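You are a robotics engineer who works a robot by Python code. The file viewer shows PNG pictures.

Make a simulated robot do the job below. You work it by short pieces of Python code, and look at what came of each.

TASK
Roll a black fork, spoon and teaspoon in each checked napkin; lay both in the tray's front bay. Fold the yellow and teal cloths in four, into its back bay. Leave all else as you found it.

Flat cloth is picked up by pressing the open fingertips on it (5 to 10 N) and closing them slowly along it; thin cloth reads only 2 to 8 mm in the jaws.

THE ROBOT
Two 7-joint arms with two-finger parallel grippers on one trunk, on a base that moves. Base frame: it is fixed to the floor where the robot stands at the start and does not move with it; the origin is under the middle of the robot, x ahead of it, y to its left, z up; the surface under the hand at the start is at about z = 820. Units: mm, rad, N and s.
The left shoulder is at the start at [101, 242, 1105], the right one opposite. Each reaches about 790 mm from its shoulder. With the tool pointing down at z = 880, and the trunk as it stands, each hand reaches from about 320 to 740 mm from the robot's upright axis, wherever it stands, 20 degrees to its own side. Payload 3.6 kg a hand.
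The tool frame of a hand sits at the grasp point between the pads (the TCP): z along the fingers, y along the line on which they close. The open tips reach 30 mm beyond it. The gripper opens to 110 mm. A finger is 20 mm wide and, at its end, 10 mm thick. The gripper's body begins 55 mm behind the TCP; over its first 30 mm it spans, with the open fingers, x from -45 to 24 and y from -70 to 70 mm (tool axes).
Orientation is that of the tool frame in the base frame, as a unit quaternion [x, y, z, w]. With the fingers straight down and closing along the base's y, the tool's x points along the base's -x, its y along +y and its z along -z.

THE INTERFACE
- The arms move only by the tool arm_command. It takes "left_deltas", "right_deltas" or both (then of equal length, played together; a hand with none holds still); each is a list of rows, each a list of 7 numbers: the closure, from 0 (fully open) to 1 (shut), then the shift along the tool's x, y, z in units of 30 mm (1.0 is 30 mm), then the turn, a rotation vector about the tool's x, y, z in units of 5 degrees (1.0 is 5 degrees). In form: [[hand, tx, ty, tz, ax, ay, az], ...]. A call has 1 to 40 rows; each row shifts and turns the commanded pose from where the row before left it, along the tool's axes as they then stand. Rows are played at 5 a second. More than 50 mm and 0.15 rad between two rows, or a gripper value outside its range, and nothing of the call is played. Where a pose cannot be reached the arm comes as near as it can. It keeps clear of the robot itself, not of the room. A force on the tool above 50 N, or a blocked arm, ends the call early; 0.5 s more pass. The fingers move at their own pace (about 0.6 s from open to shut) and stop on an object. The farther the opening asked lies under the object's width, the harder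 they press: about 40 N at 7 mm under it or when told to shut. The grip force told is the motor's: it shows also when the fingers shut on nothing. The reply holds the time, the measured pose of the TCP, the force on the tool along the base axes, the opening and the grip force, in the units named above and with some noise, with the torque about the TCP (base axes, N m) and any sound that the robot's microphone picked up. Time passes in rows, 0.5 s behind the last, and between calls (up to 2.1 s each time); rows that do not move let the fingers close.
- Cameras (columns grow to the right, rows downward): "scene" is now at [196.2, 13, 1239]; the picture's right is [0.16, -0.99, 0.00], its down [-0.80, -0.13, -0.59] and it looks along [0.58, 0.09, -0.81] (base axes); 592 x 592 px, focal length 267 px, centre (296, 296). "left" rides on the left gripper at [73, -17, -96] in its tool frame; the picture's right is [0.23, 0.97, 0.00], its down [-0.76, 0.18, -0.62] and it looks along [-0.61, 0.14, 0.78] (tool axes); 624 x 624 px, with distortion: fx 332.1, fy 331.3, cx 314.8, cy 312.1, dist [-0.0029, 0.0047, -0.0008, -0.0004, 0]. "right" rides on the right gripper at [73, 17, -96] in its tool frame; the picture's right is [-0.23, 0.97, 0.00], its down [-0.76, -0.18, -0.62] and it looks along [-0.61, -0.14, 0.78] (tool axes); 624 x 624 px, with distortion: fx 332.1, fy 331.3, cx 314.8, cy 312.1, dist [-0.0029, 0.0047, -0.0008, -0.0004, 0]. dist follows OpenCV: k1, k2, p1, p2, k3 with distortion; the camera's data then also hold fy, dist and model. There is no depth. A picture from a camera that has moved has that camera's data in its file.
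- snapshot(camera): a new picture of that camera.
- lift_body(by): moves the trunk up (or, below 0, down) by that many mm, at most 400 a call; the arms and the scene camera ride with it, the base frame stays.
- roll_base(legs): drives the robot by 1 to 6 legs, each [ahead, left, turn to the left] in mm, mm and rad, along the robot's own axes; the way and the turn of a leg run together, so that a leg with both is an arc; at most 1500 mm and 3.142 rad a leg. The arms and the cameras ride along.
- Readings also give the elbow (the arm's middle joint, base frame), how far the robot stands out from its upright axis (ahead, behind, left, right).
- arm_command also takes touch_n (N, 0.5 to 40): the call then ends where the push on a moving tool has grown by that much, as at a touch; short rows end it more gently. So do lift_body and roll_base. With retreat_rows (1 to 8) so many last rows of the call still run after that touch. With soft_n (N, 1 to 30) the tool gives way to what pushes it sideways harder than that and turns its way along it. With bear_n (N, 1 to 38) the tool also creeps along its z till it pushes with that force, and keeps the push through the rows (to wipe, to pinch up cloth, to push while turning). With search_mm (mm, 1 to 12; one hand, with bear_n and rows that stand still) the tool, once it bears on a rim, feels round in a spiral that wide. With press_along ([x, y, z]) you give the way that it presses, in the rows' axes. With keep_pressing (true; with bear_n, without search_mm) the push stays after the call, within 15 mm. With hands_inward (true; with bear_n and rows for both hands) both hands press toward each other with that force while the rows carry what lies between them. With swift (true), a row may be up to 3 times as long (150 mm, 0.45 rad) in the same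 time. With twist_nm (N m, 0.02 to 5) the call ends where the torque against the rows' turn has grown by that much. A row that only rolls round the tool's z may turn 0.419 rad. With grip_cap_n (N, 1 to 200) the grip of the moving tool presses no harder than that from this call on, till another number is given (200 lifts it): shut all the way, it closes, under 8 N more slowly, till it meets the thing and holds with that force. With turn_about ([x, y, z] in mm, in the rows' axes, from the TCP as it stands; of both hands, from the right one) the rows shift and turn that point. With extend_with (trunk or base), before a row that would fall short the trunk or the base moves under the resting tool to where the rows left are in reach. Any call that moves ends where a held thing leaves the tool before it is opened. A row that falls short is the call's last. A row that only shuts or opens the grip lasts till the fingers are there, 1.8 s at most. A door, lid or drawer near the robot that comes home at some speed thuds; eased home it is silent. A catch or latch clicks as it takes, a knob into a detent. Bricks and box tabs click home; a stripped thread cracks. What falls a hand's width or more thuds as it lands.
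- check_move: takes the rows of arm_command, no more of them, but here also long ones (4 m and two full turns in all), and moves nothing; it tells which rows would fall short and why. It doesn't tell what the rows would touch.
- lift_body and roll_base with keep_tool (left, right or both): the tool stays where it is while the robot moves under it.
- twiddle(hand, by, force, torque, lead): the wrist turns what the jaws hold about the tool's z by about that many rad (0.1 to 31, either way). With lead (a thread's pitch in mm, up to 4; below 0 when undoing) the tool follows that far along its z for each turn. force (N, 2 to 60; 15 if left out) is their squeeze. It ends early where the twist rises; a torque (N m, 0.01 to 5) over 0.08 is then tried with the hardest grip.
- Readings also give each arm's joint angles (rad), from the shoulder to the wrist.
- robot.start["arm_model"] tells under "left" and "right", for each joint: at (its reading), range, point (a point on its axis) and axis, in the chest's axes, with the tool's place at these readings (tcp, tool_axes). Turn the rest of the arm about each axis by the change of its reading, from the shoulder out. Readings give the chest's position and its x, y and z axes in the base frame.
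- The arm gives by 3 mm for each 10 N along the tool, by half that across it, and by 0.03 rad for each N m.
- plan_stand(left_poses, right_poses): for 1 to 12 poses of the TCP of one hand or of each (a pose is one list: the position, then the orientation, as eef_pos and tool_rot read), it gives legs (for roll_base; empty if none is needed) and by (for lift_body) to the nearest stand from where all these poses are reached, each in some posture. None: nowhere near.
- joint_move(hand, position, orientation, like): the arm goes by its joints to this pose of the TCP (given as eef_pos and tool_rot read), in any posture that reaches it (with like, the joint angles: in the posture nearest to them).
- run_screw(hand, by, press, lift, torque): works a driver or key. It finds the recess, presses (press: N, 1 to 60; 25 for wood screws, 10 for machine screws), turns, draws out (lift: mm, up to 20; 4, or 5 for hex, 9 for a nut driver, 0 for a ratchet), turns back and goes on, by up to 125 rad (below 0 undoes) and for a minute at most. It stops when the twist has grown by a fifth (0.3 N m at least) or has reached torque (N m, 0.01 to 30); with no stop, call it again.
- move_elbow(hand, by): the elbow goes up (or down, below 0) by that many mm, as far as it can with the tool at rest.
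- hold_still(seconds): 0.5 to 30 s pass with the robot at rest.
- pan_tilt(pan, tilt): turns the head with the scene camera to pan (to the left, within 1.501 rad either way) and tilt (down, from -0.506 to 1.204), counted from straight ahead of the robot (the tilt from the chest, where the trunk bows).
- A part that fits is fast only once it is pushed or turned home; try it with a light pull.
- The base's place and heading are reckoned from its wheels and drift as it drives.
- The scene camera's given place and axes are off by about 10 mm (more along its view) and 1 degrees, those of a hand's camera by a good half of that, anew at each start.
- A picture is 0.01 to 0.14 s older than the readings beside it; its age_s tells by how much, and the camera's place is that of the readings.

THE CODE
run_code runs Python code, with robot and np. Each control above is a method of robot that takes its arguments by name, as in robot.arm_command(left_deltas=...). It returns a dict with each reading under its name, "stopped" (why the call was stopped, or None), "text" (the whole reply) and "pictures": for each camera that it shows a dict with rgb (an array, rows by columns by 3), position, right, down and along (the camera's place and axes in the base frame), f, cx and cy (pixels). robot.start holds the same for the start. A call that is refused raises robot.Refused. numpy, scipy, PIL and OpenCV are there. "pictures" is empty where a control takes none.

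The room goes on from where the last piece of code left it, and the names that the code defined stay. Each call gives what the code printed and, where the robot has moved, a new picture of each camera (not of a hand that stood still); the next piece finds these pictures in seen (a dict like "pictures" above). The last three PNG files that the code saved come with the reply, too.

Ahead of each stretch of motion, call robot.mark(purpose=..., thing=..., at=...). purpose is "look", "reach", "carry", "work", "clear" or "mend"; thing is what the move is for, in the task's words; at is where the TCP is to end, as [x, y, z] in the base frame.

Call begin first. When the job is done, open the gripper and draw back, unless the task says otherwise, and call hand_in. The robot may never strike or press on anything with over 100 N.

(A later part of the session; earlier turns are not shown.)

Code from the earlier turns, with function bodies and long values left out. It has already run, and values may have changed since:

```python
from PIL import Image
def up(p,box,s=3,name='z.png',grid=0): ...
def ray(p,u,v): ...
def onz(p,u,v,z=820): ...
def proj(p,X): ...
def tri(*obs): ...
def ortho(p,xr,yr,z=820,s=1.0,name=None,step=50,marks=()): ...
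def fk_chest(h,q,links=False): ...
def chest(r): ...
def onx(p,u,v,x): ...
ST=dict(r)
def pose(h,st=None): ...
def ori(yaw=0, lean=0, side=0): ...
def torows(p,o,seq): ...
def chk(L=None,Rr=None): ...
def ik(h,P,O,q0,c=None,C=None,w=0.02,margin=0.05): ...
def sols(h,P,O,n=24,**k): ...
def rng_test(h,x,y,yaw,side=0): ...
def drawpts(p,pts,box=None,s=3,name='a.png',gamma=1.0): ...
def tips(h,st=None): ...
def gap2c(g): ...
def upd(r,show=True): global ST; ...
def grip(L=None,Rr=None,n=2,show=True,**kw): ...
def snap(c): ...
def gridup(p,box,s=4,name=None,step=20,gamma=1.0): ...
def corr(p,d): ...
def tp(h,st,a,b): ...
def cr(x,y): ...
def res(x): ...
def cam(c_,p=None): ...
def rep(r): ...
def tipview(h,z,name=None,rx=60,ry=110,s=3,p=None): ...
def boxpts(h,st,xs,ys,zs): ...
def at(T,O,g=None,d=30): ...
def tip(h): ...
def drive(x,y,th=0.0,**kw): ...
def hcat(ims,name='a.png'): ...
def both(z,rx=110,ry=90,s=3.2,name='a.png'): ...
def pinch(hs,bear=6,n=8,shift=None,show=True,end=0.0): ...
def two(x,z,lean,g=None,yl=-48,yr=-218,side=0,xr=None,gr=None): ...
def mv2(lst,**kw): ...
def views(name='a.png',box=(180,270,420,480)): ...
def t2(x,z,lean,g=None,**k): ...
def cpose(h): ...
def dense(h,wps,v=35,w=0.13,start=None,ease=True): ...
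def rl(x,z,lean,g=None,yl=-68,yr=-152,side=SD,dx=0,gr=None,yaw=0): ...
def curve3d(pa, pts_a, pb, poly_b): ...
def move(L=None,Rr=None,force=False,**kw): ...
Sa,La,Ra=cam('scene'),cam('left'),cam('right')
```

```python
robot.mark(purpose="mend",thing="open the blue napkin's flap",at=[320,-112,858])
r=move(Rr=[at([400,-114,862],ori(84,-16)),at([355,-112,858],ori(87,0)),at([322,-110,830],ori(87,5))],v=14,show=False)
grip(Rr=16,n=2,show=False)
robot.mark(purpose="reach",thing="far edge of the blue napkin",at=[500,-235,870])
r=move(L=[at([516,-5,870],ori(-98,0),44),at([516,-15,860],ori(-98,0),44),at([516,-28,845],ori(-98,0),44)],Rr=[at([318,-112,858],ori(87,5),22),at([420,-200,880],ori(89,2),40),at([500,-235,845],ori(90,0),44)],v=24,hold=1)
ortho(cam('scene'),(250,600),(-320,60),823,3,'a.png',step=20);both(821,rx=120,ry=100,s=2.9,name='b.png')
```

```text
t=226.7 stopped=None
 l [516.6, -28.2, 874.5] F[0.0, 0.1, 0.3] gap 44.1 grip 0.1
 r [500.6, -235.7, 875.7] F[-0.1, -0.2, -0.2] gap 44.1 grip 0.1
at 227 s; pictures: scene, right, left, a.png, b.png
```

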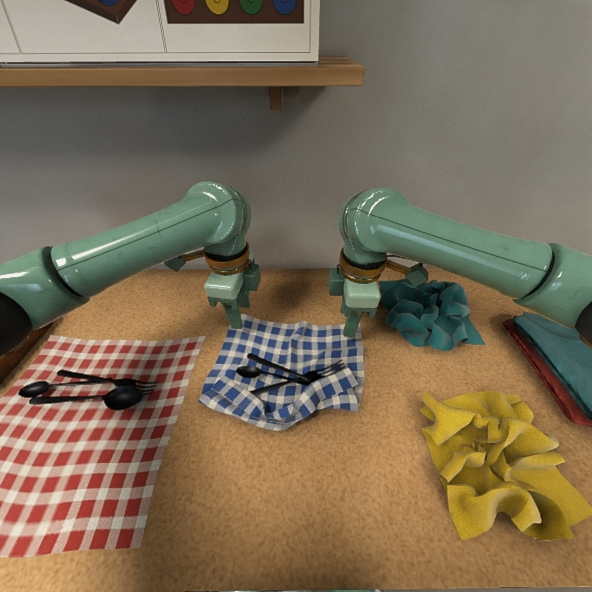

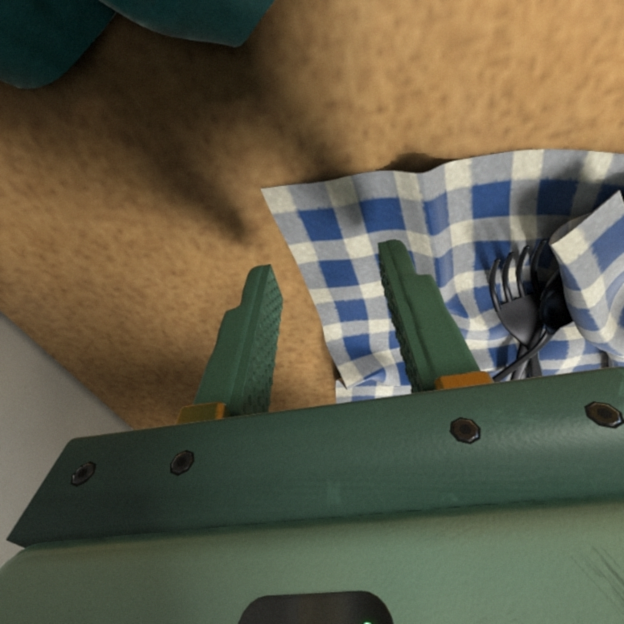

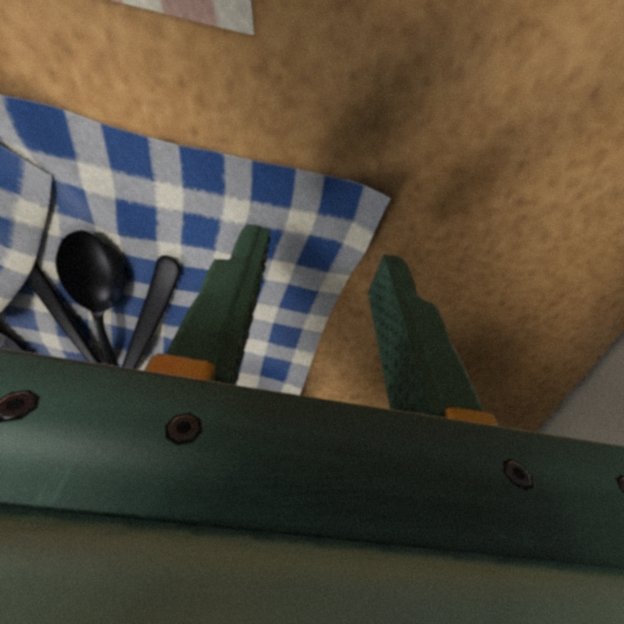

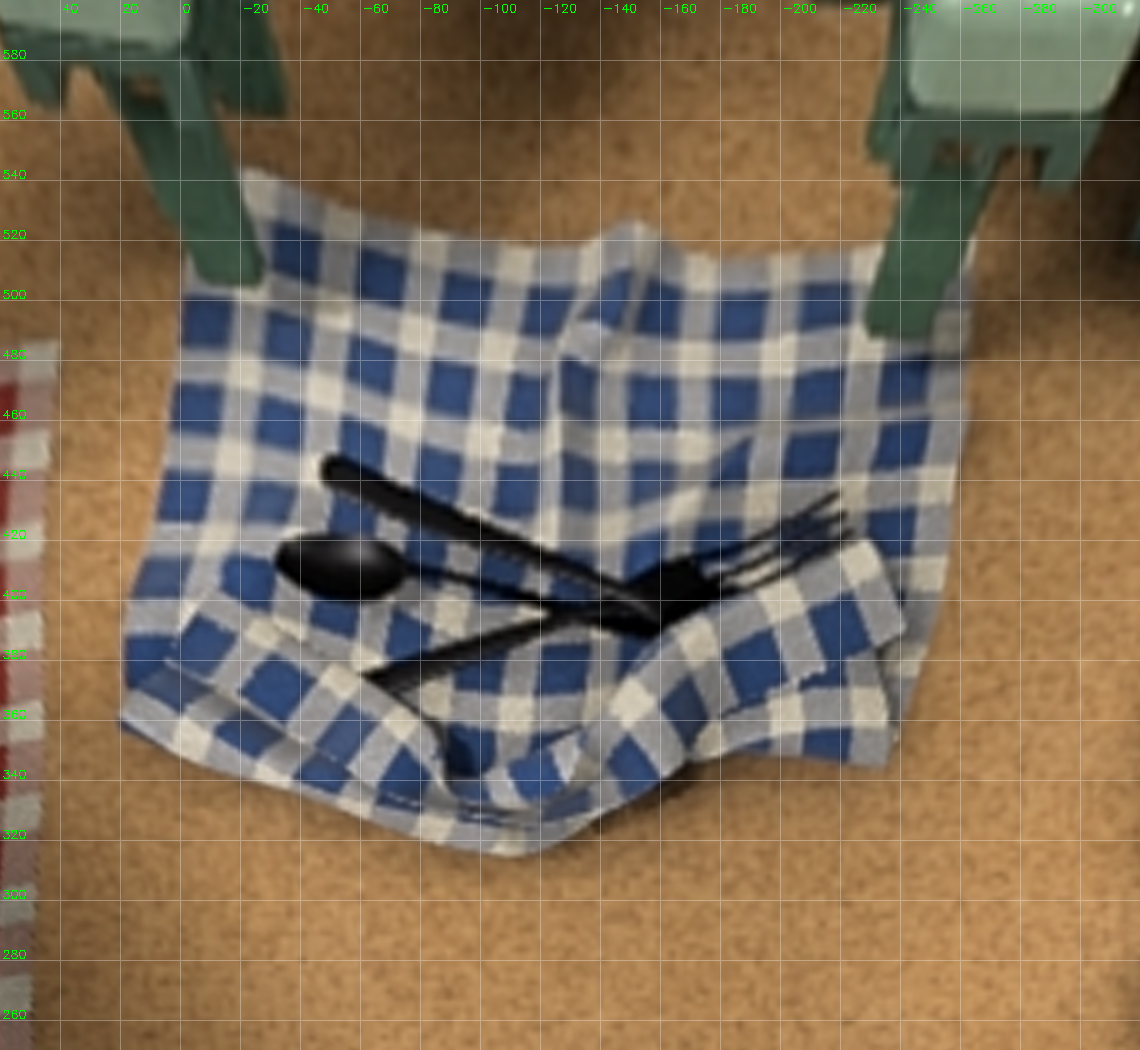

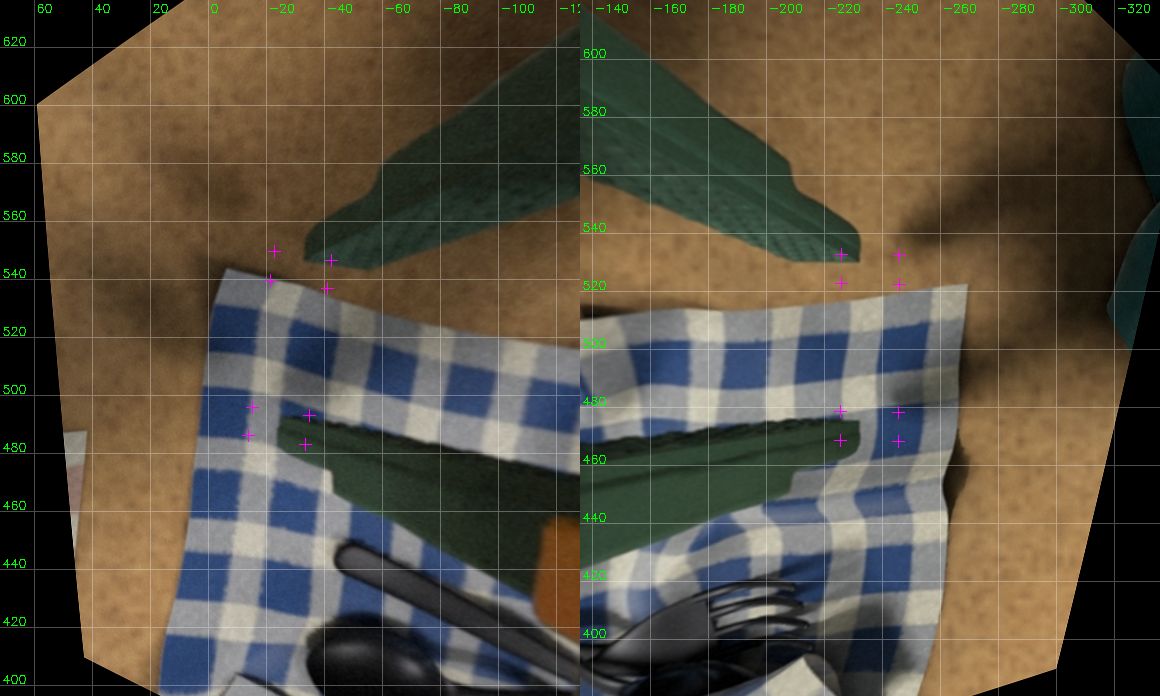

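```python
r=move(L=[at([509,-30,822],ori(-101,0))],Rr=[at([490,-240,822],ori(93,0))],v=9,show=False)
robot.mark(purpose="work",thing="pinch the blue napkin's far edge",at=[507,-30,849])
r=pinch(['left','right'],8,9,[-2,0,0])
if min(ST['left_finger_gap'],ST['right_finger_gap'])>1:
    robot.mark(purpose="mend",thing="gather the cutlery in the blue napkin",at=[400,-8,960])
    r=move(L=[at([498,-20,860],ori(-96,0)),at([455,-10,905],ori(-92,0)),at([405,-6,935],ori(-91,3))],Rr=[at([484,-245,860],ori(91,0)),at([447,-246,905],ori(89,0)),at([402,-243,935],ori(89,3))],v=14,hold=1)
views(box=(160,290,420,470))
```

```text
t=232.3 stopped=None
 l [507.2, -29.9, 848.7] F[-0.4, 0.0, 8.1] gap 2.0 grip 20.7
 r [487.4, -239.4, 849.0] F[2.0, 1.3, 9.1] gap 2.0 grip 20.4
t=235.4 stopped=None
 l [403.3, -5.5, 963.3] F[0.0, 0.1, -0.1] gap 2.0 grip 20.3
 r [401.4, -243.7, 963.8] F[0.2, 0.1, -0.8] gap 2.0 grip 20.2
at 235 s; pictures: scene, right, left, a.png
```

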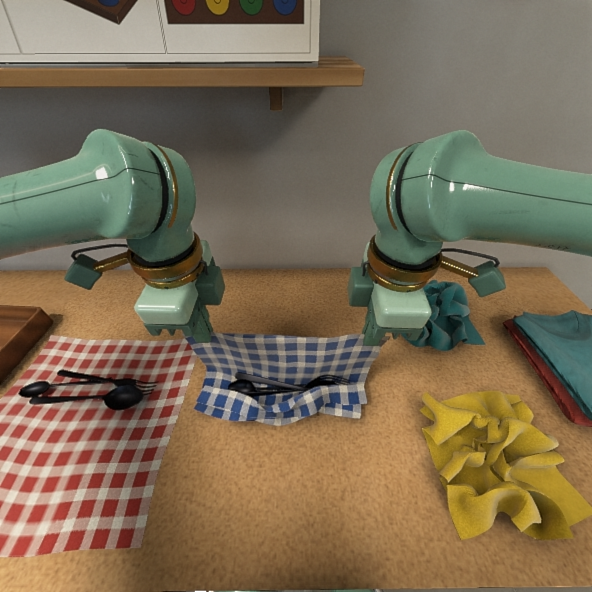

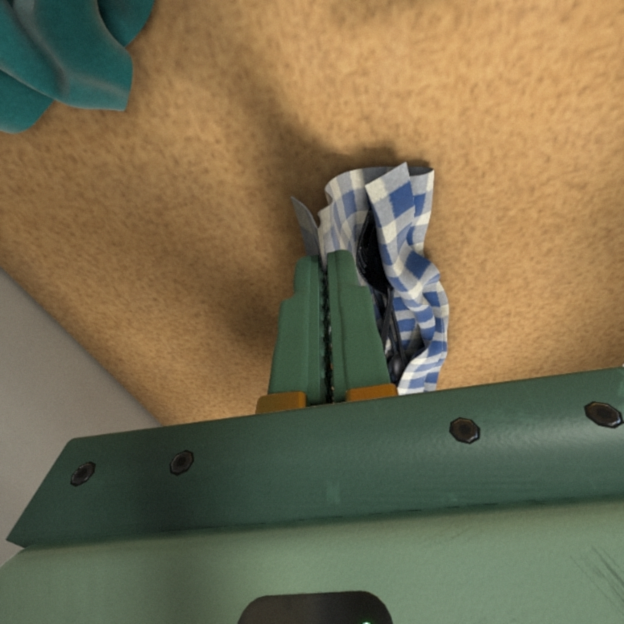

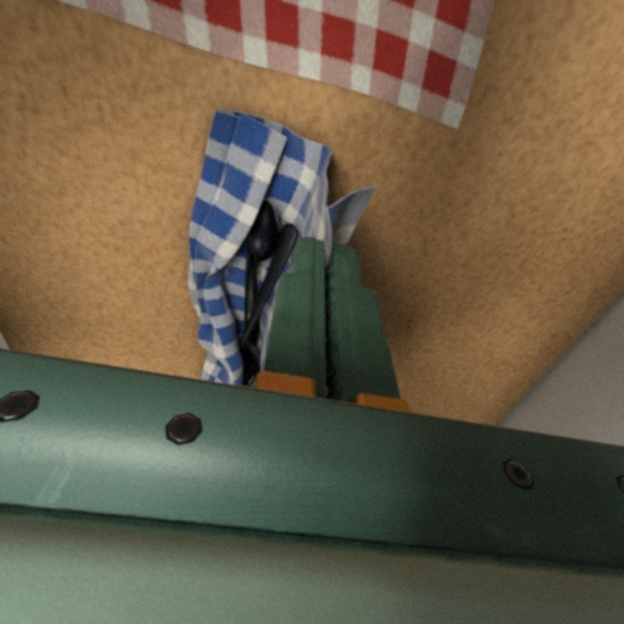

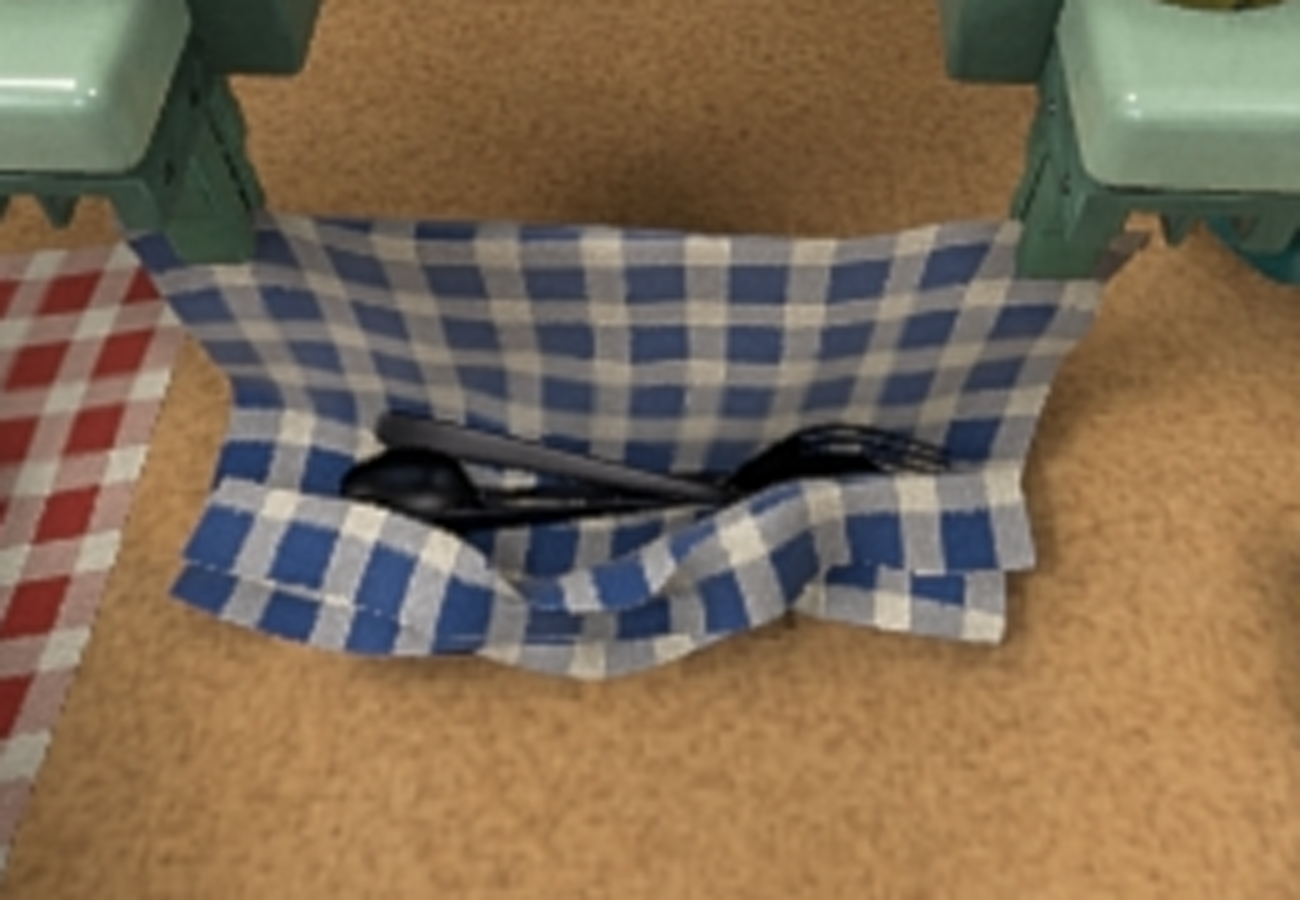

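```python
r=move(L=[at([385,-3,990],ori(-91,3))],Rr=[at([382,-241,990],ori(89,3))],v=8,hold=1)
views(box=(160,290,420,470))
```

```text
t=237.8 stopped=None
 l [383.4, -3.8, 1019.7] F[-0.1, 0.3, -0.1] gap 2.0 grip 20.8
 r [380.4, -240.3, 1020.0] F[0.0, -0.2, -0.8] gap 2.0 grip 20.3
at 238 s; pictures: scene, right, left, a.png
```

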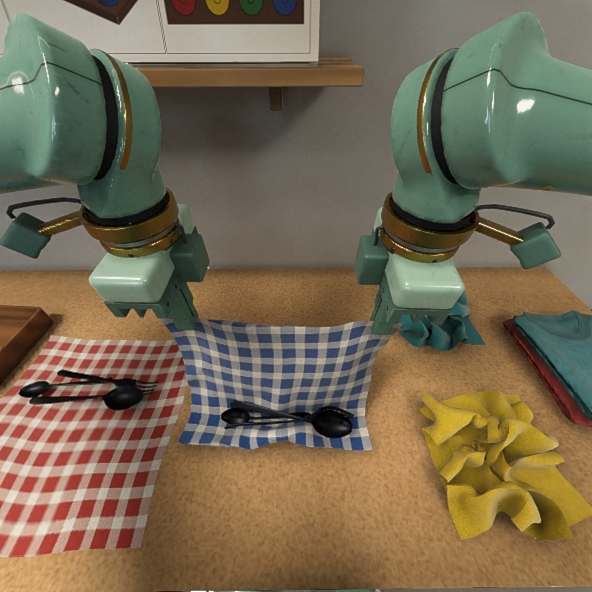

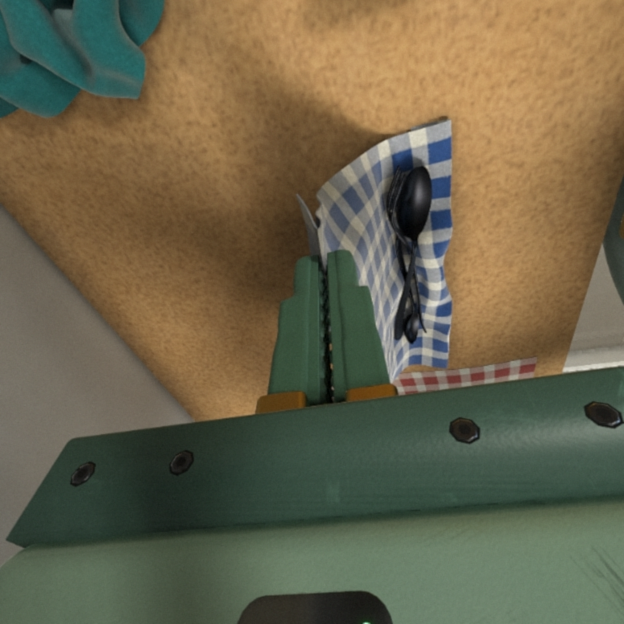

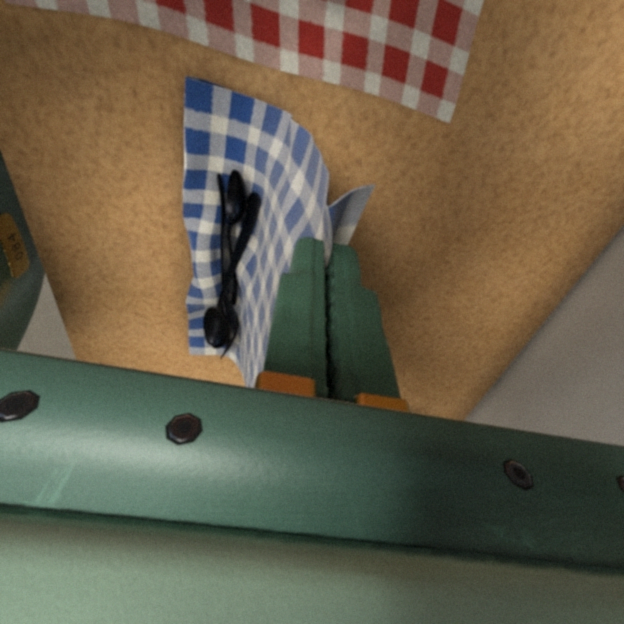

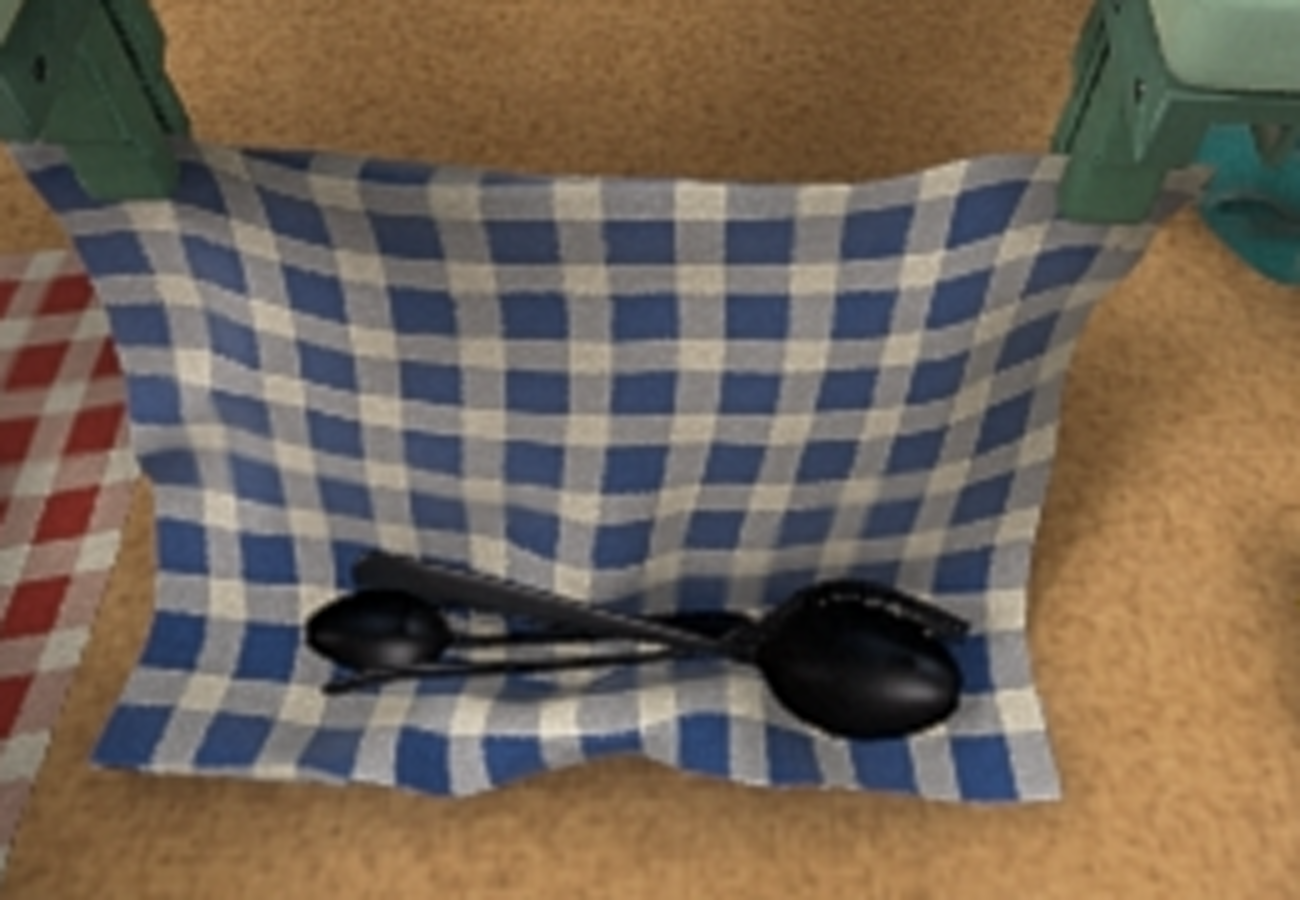

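```python
Sa,La,Ra=cam('scene'),cam('left'),cam('right')
def z2(x,y,box=(160,290),s=5): return (box[0]+x/s-.5,box[1]+y/s-.5)
print('strip L corner',tri((Sa,*z2(93,765)),(La,186,77)))
print('strip R corner',tri((Sa,*z2(1060,799)),(Ra,451,120)))
print('tsp tip',tri((Sa,*z2(307,632)),(La,236,170)),'fork end',tri((Sa,*z2(324,690)),(La,219,173)),'spoon end',tri((Sa,*z2(358,567)),(La,255,194)))
print('spoon tip',tri((Sa,*z2(961,678)),(Ra,422,166)))
ortho(Sa,(260,420),(-290,70),824,3.3,'a.png',step=20)
hcat([drawpts(La,[],(160,60,340,380),3,None,0.7),drawpts(Ra,[],(300,100,480,420),3,None,0.7)],'b.png')
```

```text
strip L corner (array([294.8,  30.5, 829.6]), [0.1, 0.1])
strip R corner (array([ 290.9, -248.3,  819.4]), [0.7, 0.7])
tsp tip (array([331.6, -23.1, 830.3]), [0.5, 0.5]) fork end (array([317.4, -30. , 823.5]), [0.2, 0.2]) spoon end (array([348.6, -36.7, 837.2]), [0.8, 0.8])
spoon tip (array([ 317.3, -222.7,  834. ]), [2.9, 2.9])
at 238 s; pictures: a.png, b.png
```

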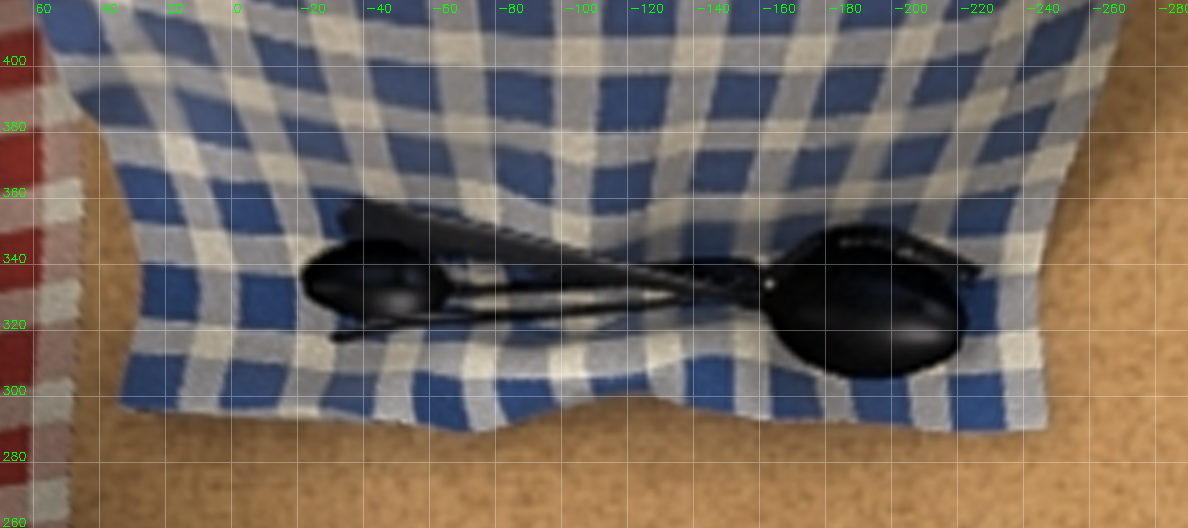

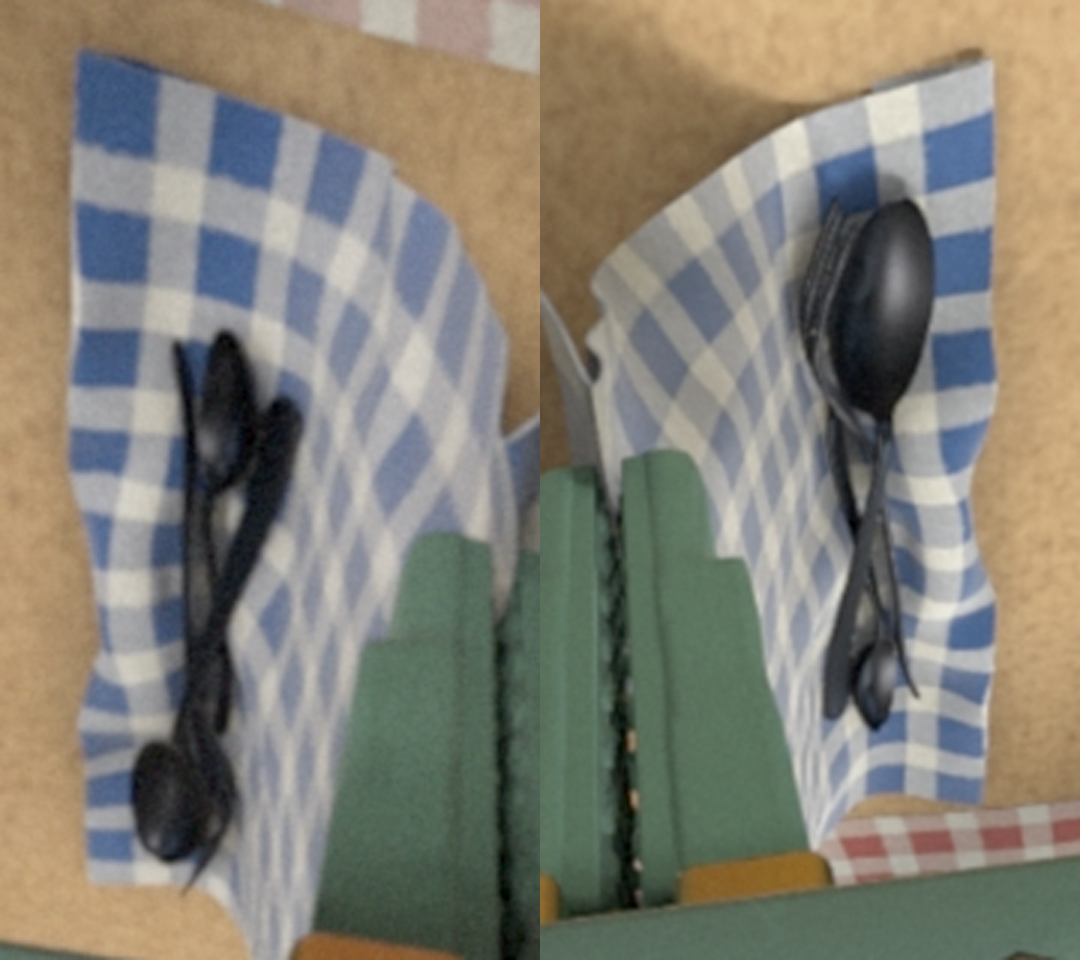

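```python
robot.mark(purpose="work",thing="wrap the blue napkin over the cutlery",at=[192,10,855])
r=move(L=[at([372,4,984],ori(-90,3))],Rr=[at([369,-232,984],ori(90,3))],v=10,show=False)
drive(-190,-115,0.0,keep_tool='both')
views(box=(190,250,410,420))
Sa,La,Ra=cam('scene'),cam('left'),cam('right')
ortho(Sa,(260,420),(-290,70),824,3.3,'b.png',step=20)
```

```text
t=242.7 stopped=None
 l [372.6, 5.6, 1013.6] F[-0.3, 0.1, 0.0] gap 2.0 grip 20.6
 r [369.9, -230.9, 1013.8] F[0.1, -0.1, -0.3] gap 2.0 grip 20.6
[-184.0, -114.3, 0.001]
at 243 s; pictures: scene, right, left, a.png, b.png
```

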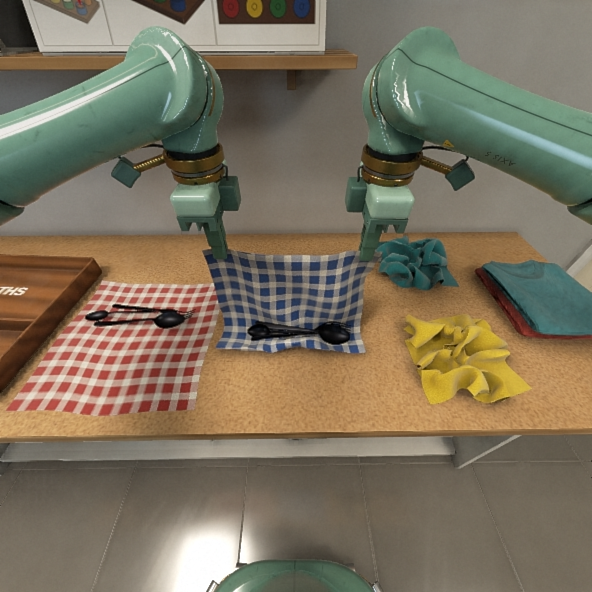

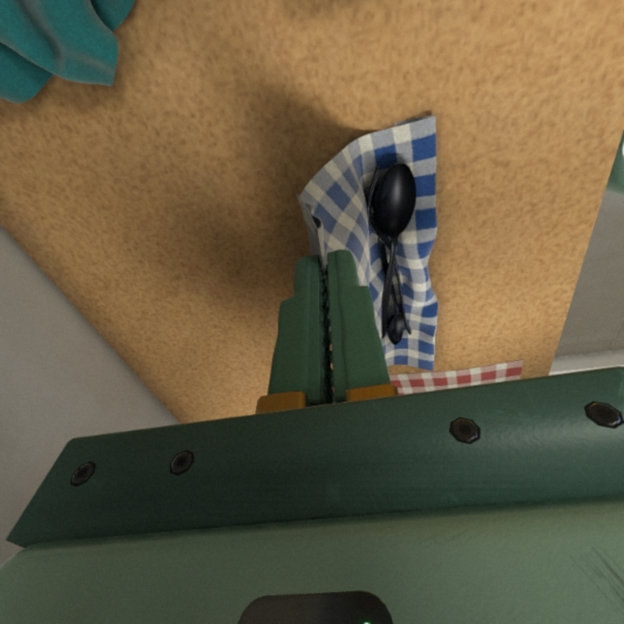

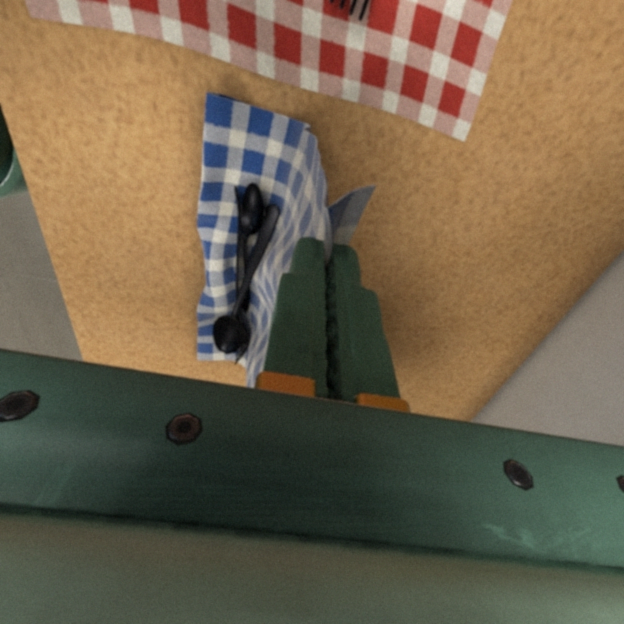

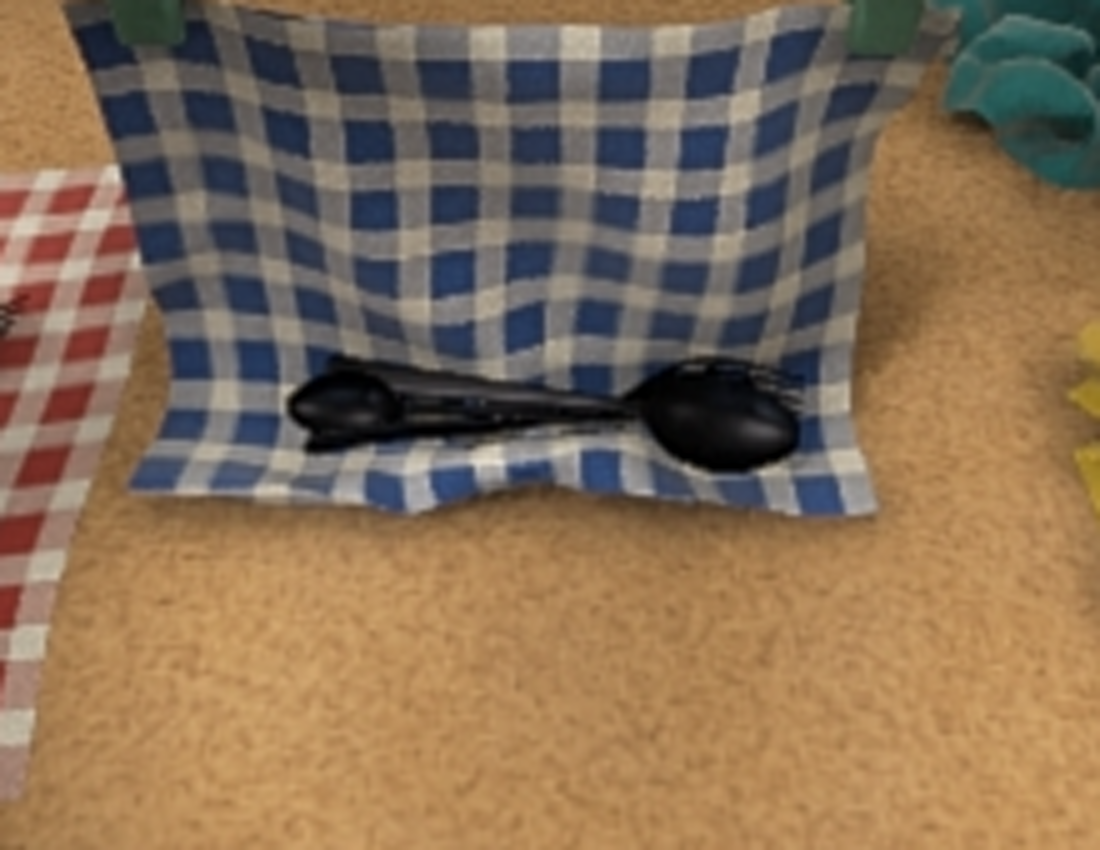

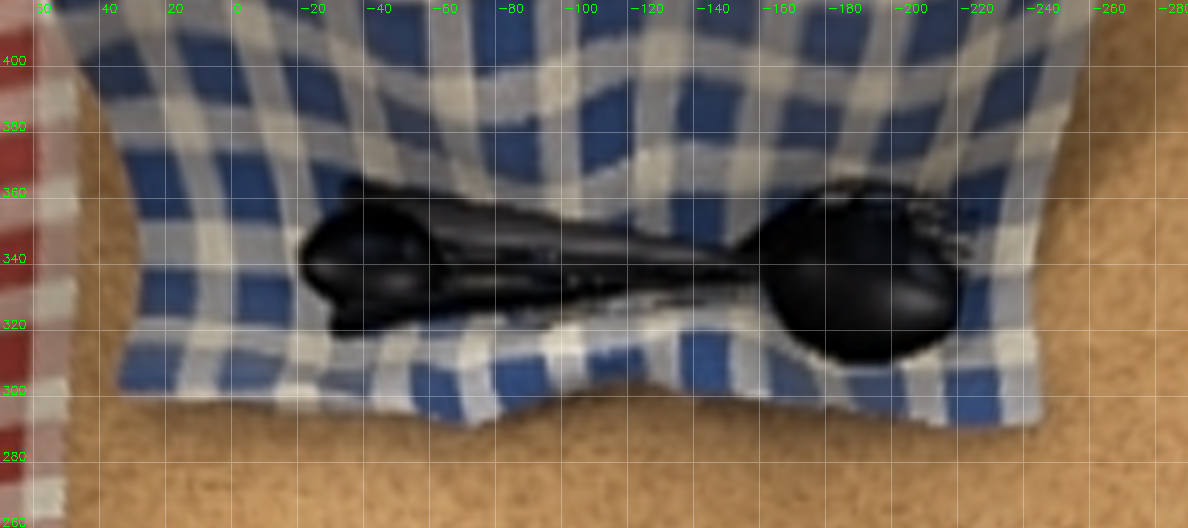

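```python
print(pose('left'),pose('right'))
print(ST.keys())
```

```text
(array([ 372.6,    5.6, 1013.6]), Rotation.from_matrix(array([[-0.00275504,  0.99870045,  0.05089019],
                            [ 0.999992  ,  0.00289899, -0.00275504],
                            [-0.00289899,  0.05088219, -0.99870045]]))) (array([ 369.9, -230.9, 1013.8]), Rotation.from_matrix(array([[ 0.00130334, -0.99862859,  0.0523377 ],
                            [-0.99998999, -0.00152557, -0.00420632],
                            [ 0.00428039, -0.05233169, -0.99862058]])))
dict_keys(['stopped', 'text', 't', 'left_eef_pos', 'left_tool_rot', 'left_contact_force', 'left_ft_torque', 'left_finger_gap', 'left_grip_force', 'left_joint angles', 'left_elbow', 'right_eef_pos', 'right_tool_rot', 'right_contact_force', 'right_ft_torque', 'right_finger_gap', 'right_grip_force', 'right_joint angles', 'right_elbow', 'trunk travel left (down, up)', 'robot x, y, heading', 'stands out', 'chest position', 'chest axes', 'head pan, tilt', 'pictures', "left joints allow a turn about the tool's z of", 'the left wrist leant on something, up to 5 N', "right joints allow a turn about the tool's z of", 'stopped in row 7 (right hand)', 'left_mean force', 'right_mean force', 'stopped in row 3 (left hand)', 'stopped in row 6 (right hand)', 'left hand out of reach, approached as far as the arm can', 'right hand out of reach, approached as far as the arm can', 'stopped in row 5 (right hand)'])
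at 243 s; pictures: none, as the robot has not moved
```

```python
ps=cam('scene');pl=cam('left');pr=cam('right')
up(ps,(100,150,500,500),3,'a.png')
hcat([pl['rgb'],pr['rgb']],'b.png')
Image.fromarray(ps['rgb']).save('c.png')
```

```text
at 243 s; pictures: a.png, b.png, c.png
```

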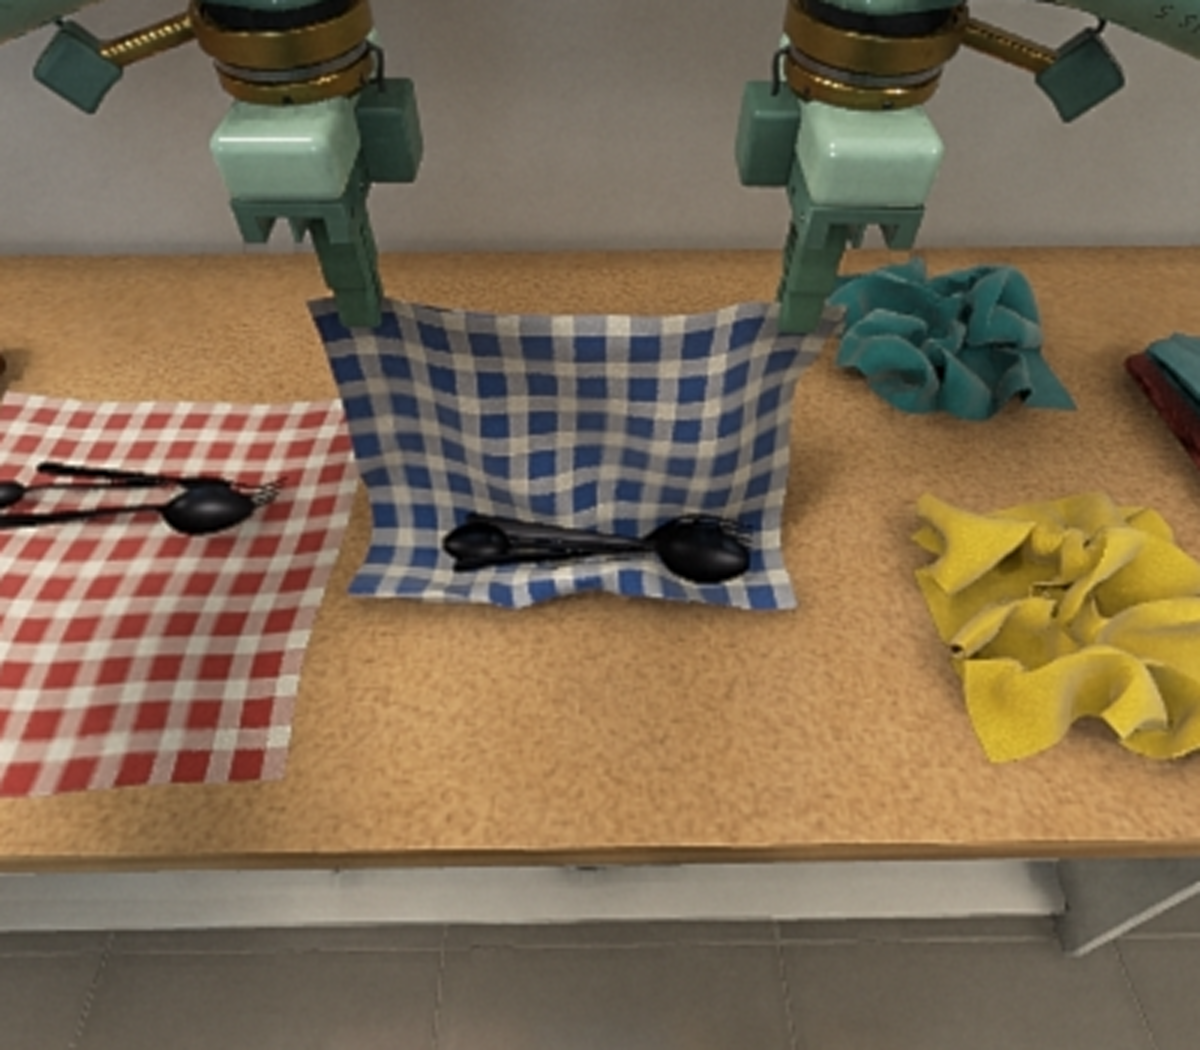

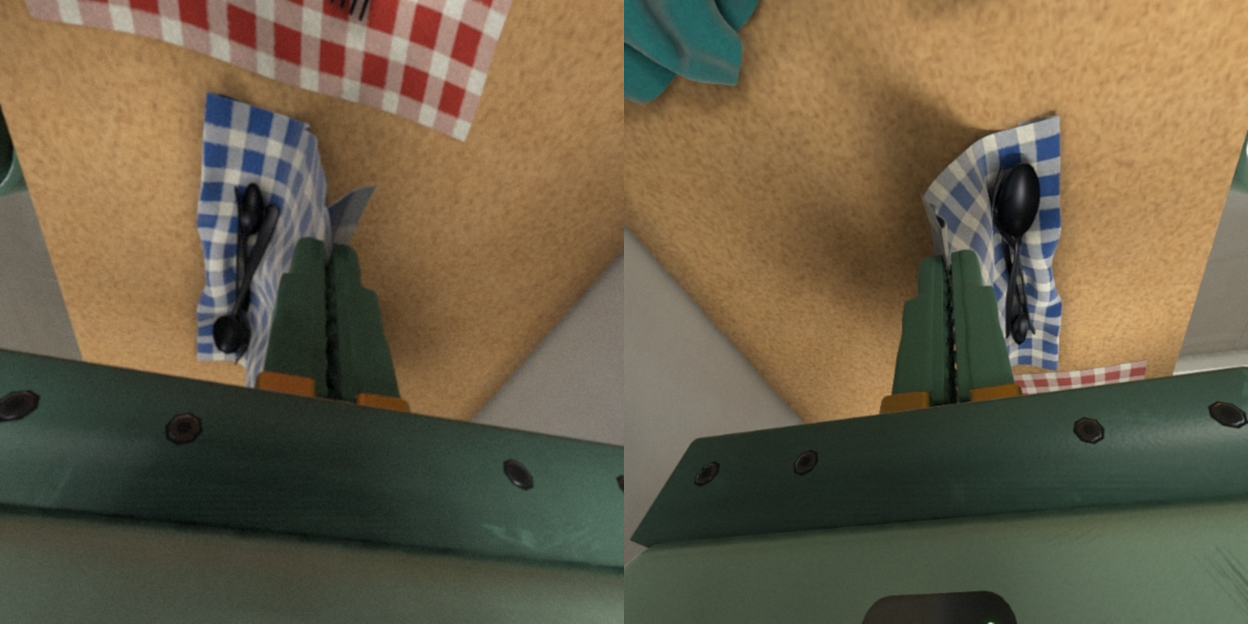

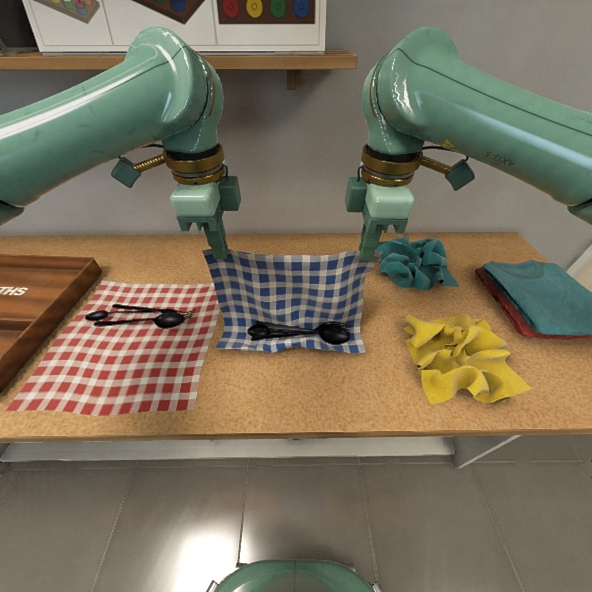

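```python
robot.mark(purpose='work',thing='blue checked napkin',at=[195,-108,858])
yl,yr=10,-226
W=[two(340,988,5,None,8,-229),two(280,972,10,None,9,-227),two(225,925,14,None,yl,yr),two(200,870,16,None,yl,yr),two(202,830,16,None,yl,yr)]
mv2(W,v=26,hold=1)
ps=cam('scene');up(ps,(170,260,420,480),5,'a.png')
both(822,rx=150,ry=100,s=2.6,name='b.png')
```

```text
t=245.6 stopped=None
 l [193.3, 10.9, 859.0] F[-0.2, 0.0, 0.2] gap 2.0 grip 21.3
 r [193.2, -226.4, 859.4] F[1.1, -0.1, -0.2] gap 2.0 grip 20.2
at 246 s; pictures: scene, right, left, a.png, b.png
```

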